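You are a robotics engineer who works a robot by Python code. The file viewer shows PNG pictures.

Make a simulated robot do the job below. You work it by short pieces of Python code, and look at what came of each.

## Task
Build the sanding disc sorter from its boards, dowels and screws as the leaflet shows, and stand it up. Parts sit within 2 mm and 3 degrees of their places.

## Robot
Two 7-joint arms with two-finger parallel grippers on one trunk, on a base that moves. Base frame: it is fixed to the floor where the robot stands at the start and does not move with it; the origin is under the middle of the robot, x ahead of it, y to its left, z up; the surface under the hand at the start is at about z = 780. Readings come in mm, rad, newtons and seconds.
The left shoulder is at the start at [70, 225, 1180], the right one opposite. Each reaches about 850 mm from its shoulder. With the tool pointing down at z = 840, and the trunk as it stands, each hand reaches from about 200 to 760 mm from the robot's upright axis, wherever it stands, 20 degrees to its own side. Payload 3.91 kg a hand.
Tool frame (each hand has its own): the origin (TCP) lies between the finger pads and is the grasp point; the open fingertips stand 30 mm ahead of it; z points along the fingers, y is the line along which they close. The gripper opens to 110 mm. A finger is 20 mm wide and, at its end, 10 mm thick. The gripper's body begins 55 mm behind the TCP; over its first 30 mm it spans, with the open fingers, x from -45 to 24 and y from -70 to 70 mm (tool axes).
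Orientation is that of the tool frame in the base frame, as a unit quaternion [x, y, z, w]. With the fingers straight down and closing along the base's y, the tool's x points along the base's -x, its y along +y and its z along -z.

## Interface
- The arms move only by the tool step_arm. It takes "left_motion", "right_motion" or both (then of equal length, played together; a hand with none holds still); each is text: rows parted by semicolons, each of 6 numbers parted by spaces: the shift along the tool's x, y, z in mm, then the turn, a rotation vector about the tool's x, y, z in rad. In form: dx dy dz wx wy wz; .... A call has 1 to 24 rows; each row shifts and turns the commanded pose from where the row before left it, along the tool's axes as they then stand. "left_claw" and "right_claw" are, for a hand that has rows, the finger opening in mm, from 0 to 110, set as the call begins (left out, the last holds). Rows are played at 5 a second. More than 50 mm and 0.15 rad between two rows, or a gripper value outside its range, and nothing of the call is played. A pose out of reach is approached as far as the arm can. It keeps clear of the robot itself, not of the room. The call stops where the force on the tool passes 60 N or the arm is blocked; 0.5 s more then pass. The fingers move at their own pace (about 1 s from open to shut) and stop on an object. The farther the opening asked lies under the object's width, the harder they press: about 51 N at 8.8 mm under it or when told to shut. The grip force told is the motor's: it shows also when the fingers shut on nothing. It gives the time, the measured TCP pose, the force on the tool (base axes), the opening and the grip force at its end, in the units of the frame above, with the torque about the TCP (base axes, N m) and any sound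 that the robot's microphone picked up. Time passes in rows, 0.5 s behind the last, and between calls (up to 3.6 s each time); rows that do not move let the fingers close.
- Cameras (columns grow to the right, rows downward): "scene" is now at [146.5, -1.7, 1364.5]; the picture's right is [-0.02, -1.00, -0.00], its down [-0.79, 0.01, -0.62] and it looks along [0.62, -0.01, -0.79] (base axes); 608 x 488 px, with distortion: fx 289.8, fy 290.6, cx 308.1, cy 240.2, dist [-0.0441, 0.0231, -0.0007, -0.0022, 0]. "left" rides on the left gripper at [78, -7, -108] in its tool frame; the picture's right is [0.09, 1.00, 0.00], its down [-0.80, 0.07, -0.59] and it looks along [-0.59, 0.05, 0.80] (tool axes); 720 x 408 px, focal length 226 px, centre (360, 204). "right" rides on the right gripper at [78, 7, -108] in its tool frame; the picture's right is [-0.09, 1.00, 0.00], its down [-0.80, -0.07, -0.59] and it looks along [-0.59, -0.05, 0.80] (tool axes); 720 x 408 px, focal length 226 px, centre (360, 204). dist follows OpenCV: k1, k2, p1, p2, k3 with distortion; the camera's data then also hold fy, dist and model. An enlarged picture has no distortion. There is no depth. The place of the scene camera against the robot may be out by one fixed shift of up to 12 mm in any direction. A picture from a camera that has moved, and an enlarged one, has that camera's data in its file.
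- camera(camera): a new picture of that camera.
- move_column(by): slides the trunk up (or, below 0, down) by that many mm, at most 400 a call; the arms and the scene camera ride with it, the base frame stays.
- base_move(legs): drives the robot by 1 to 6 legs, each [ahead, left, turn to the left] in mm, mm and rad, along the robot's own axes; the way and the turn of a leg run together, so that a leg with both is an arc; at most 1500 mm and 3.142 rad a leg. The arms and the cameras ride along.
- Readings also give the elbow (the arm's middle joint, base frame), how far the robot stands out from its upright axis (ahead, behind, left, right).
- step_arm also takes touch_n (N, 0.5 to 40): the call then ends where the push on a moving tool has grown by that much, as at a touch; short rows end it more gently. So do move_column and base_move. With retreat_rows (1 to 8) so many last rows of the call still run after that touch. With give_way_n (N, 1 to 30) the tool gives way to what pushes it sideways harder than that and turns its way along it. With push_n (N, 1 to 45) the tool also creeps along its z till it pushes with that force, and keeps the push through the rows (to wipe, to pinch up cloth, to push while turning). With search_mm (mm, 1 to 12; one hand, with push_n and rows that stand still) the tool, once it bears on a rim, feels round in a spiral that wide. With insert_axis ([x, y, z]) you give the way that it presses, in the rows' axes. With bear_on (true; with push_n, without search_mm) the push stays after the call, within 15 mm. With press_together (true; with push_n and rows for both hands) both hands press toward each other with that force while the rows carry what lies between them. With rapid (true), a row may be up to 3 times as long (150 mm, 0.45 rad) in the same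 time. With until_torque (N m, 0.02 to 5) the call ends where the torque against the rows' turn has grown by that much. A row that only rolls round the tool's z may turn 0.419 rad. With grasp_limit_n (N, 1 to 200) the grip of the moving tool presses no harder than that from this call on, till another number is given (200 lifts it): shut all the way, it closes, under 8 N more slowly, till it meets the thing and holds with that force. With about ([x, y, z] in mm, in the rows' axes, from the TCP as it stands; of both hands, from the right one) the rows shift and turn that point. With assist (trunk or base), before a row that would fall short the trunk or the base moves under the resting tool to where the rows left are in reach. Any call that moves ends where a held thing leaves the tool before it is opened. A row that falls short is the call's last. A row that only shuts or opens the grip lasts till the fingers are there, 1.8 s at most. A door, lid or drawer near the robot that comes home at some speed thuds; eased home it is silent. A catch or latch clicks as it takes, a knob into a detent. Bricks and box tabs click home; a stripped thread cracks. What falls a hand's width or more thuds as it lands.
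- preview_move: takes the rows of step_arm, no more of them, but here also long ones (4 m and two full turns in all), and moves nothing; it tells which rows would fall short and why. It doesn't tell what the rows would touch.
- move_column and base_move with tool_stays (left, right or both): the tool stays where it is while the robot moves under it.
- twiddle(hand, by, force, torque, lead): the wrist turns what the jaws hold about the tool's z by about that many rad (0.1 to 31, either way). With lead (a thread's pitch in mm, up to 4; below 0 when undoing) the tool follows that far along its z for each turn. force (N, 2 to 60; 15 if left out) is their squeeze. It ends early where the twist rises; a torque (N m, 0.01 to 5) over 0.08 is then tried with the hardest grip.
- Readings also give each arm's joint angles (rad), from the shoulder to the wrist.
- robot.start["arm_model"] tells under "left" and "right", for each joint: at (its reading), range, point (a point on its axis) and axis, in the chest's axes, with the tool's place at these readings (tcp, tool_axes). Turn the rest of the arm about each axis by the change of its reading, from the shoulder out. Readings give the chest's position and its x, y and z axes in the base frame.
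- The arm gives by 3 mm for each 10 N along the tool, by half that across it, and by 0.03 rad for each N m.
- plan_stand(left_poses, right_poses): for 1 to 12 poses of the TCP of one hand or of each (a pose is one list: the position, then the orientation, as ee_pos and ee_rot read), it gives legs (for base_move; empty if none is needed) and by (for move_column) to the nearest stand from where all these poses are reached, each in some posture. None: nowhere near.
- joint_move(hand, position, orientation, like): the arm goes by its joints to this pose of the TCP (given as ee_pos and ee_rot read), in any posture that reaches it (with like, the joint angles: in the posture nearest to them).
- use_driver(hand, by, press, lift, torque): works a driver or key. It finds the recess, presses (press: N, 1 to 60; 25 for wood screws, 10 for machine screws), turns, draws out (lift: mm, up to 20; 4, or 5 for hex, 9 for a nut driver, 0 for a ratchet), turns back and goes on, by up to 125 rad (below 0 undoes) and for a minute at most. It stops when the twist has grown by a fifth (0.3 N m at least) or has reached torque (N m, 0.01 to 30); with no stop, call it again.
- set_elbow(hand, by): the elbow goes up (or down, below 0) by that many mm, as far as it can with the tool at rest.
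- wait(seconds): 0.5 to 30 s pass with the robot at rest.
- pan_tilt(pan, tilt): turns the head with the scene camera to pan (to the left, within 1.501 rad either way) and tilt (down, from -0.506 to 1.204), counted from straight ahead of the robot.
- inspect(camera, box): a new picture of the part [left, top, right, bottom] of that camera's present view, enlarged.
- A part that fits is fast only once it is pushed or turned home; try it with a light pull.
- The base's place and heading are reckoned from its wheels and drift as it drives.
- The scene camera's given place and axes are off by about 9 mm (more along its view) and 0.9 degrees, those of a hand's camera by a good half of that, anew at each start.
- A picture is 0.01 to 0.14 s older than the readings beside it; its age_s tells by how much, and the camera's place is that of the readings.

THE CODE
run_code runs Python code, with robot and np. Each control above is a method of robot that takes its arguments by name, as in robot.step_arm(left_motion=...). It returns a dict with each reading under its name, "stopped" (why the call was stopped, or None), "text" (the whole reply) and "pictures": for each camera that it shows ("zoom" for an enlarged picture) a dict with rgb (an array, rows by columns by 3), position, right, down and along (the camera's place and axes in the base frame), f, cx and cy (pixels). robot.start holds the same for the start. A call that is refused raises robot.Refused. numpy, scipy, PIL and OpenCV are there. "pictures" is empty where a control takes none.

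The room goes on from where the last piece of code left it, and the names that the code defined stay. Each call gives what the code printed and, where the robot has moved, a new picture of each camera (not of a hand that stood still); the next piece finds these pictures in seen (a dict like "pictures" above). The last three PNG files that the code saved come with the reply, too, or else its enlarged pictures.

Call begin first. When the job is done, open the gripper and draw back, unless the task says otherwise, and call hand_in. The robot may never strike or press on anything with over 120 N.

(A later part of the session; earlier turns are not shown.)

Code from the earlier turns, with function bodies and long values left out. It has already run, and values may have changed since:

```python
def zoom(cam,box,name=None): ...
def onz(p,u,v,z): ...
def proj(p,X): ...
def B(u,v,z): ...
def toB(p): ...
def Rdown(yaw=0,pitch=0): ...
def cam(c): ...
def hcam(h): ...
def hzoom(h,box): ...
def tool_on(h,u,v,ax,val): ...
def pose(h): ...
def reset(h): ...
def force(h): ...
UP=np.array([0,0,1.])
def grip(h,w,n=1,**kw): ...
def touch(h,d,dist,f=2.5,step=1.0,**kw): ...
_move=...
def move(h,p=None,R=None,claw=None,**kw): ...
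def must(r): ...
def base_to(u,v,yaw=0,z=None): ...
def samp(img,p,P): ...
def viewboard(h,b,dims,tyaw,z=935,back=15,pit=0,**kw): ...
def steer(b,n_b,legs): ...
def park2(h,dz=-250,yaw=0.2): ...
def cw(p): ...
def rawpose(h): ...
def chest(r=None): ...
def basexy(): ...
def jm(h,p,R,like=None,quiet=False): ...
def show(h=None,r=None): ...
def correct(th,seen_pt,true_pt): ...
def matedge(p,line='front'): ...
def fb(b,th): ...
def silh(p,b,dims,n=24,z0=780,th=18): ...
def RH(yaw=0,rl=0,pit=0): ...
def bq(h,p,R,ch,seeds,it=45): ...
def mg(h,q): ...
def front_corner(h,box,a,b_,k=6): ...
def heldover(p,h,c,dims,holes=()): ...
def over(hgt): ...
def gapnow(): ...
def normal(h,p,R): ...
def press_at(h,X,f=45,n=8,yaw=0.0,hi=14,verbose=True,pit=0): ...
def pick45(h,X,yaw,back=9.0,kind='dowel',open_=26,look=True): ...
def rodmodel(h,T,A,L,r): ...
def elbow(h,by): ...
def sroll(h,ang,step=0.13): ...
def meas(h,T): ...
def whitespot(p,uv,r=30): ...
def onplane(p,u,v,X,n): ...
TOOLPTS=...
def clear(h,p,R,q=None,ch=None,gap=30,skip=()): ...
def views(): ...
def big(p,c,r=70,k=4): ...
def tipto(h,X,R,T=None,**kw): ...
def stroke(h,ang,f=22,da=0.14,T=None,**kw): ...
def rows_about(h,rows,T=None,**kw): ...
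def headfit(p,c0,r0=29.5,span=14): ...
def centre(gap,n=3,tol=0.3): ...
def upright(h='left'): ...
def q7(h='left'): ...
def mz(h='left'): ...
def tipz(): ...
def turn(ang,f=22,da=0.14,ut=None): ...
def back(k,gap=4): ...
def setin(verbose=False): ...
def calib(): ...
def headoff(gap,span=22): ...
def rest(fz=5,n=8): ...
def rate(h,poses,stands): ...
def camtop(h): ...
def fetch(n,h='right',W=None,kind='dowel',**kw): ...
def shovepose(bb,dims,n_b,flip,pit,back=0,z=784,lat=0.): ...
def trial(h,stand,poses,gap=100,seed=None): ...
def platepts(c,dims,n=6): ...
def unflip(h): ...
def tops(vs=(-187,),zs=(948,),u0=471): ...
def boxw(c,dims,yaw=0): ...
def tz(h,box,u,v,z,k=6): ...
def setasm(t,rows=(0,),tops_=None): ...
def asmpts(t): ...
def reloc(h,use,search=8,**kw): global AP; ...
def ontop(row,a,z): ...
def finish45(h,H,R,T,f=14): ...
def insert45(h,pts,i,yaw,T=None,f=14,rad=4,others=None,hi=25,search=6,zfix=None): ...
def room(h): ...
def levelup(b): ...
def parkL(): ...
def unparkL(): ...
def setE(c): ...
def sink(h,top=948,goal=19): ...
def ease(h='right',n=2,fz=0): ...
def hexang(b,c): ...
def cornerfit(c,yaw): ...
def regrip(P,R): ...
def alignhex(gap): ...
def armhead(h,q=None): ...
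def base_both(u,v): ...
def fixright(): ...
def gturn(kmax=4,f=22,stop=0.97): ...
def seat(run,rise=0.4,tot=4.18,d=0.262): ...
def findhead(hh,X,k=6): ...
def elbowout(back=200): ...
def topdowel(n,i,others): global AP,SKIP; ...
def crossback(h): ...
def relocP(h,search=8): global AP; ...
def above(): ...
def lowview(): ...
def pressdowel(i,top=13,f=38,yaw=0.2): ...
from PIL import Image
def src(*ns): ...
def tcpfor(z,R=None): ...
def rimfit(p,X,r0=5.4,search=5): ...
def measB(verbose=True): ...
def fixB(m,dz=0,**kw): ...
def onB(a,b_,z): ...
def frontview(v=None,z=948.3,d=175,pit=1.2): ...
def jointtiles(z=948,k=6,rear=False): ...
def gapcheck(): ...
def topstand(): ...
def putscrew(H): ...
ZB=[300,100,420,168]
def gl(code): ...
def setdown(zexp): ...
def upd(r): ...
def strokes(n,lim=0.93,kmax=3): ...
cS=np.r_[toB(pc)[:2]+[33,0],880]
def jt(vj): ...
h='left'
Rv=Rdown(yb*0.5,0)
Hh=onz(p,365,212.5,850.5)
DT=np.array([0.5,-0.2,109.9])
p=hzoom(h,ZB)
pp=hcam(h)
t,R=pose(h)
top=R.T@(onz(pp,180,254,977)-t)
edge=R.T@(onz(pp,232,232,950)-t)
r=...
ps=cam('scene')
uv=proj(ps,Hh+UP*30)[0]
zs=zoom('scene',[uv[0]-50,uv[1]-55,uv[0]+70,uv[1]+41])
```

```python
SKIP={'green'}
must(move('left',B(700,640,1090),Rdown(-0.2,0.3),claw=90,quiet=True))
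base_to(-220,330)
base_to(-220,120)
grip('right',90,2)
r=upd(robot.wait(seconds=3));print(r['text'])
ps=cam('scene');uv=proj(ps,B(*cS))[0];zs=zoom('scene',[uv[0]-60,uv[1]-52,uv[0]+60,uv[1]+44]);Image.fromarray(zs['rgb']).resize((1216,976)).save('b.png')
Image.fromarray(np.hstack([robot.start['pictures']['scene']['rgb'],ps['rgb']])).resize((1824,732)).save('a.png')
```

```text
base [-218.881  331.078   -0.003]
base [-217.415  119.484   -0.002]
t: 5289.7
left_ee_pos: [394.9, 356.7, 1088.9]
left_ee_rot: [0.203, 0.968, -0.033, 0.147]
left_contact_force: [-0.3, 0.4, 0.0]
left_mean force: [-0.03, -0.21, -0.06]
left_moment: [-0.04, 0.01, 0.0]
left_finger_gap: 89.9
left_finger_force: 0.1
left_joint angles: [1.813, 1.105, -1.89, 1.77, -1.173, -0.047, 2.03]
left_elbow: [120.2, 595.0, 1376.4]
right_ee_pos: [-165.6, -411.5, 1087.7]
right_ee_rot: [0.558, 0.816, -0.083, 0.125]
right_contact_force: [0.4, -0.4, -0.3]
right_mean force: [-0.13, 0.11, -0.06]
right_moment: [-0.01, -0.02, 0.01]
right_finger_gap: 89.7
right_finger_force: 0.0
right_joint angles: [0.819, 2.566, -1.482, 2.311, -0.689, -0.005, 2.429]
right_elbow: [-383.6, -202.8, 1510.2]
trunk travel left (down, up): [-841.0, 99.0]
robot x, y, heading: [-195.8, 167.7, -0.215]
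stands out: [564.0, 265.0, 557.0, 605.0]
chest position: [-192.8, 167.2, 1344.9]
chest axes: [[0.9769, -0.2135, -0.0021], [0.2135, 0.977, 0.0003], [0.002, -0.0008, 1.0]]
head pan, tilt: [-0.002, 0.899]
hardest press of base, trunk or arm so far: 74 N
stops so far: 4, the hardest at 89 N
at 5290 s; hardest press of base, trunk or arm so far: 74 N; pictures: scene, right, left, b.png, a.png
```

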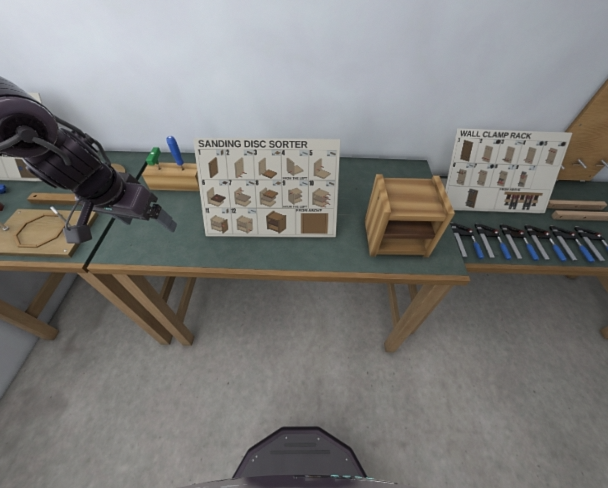

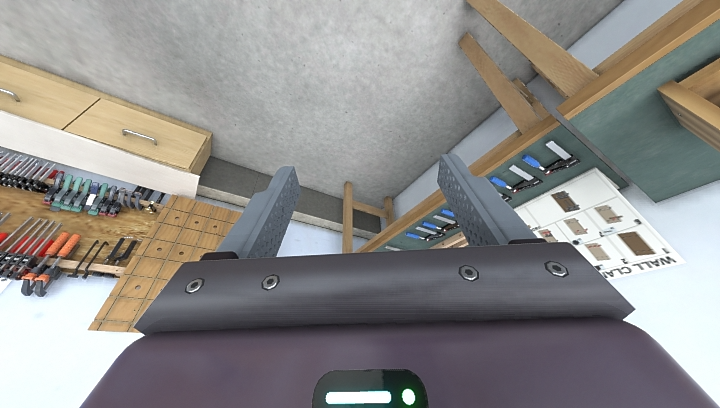

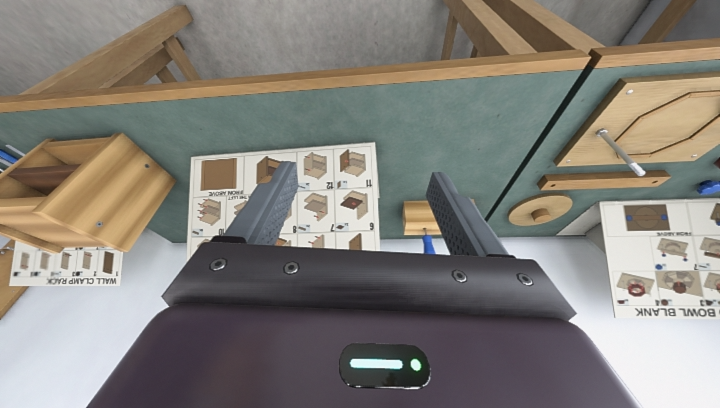

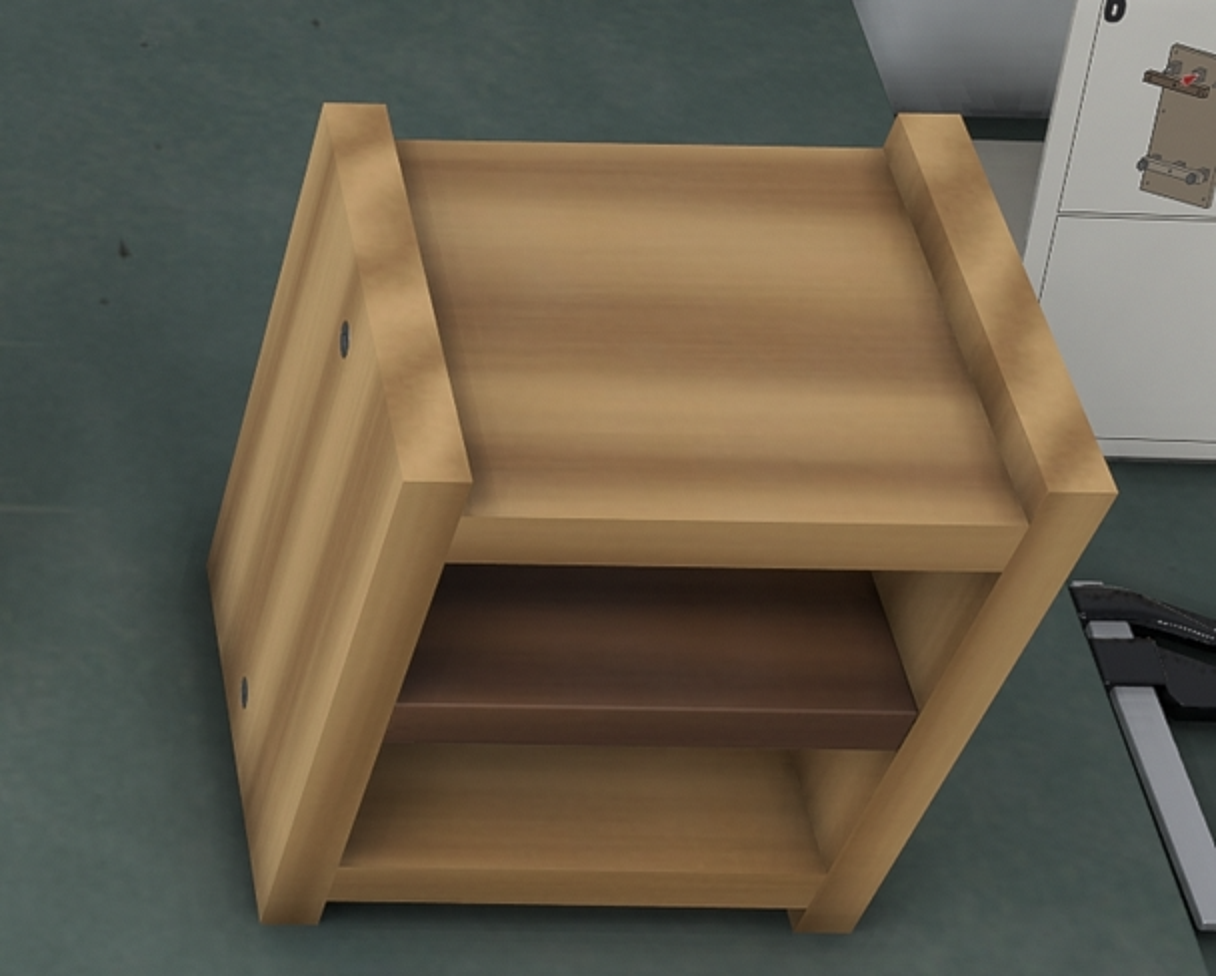

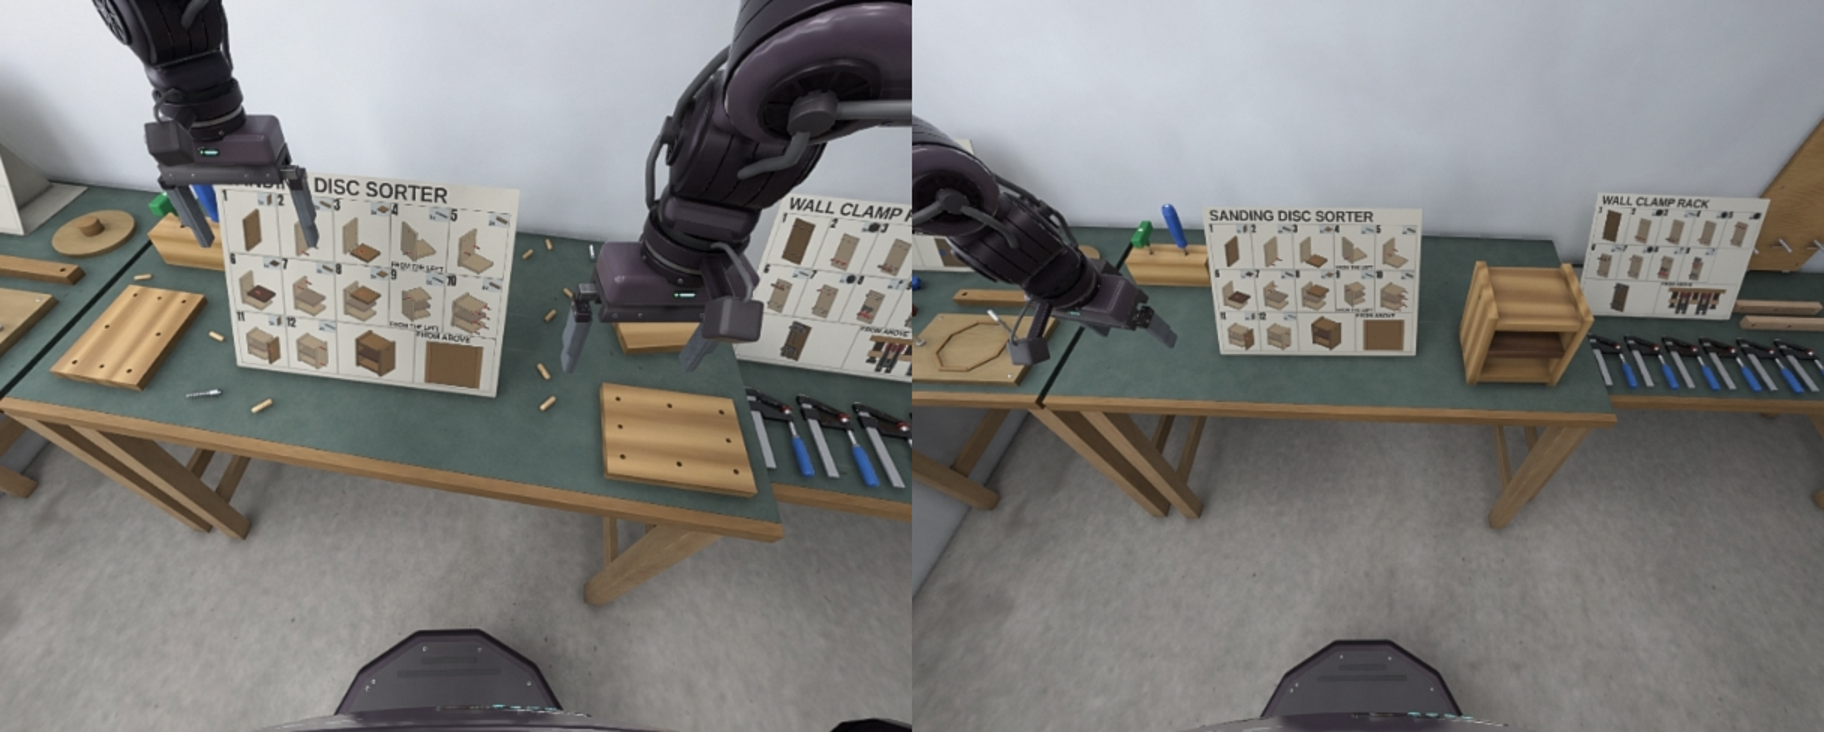

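Request:
hand_in()

```text
Handed in.
```

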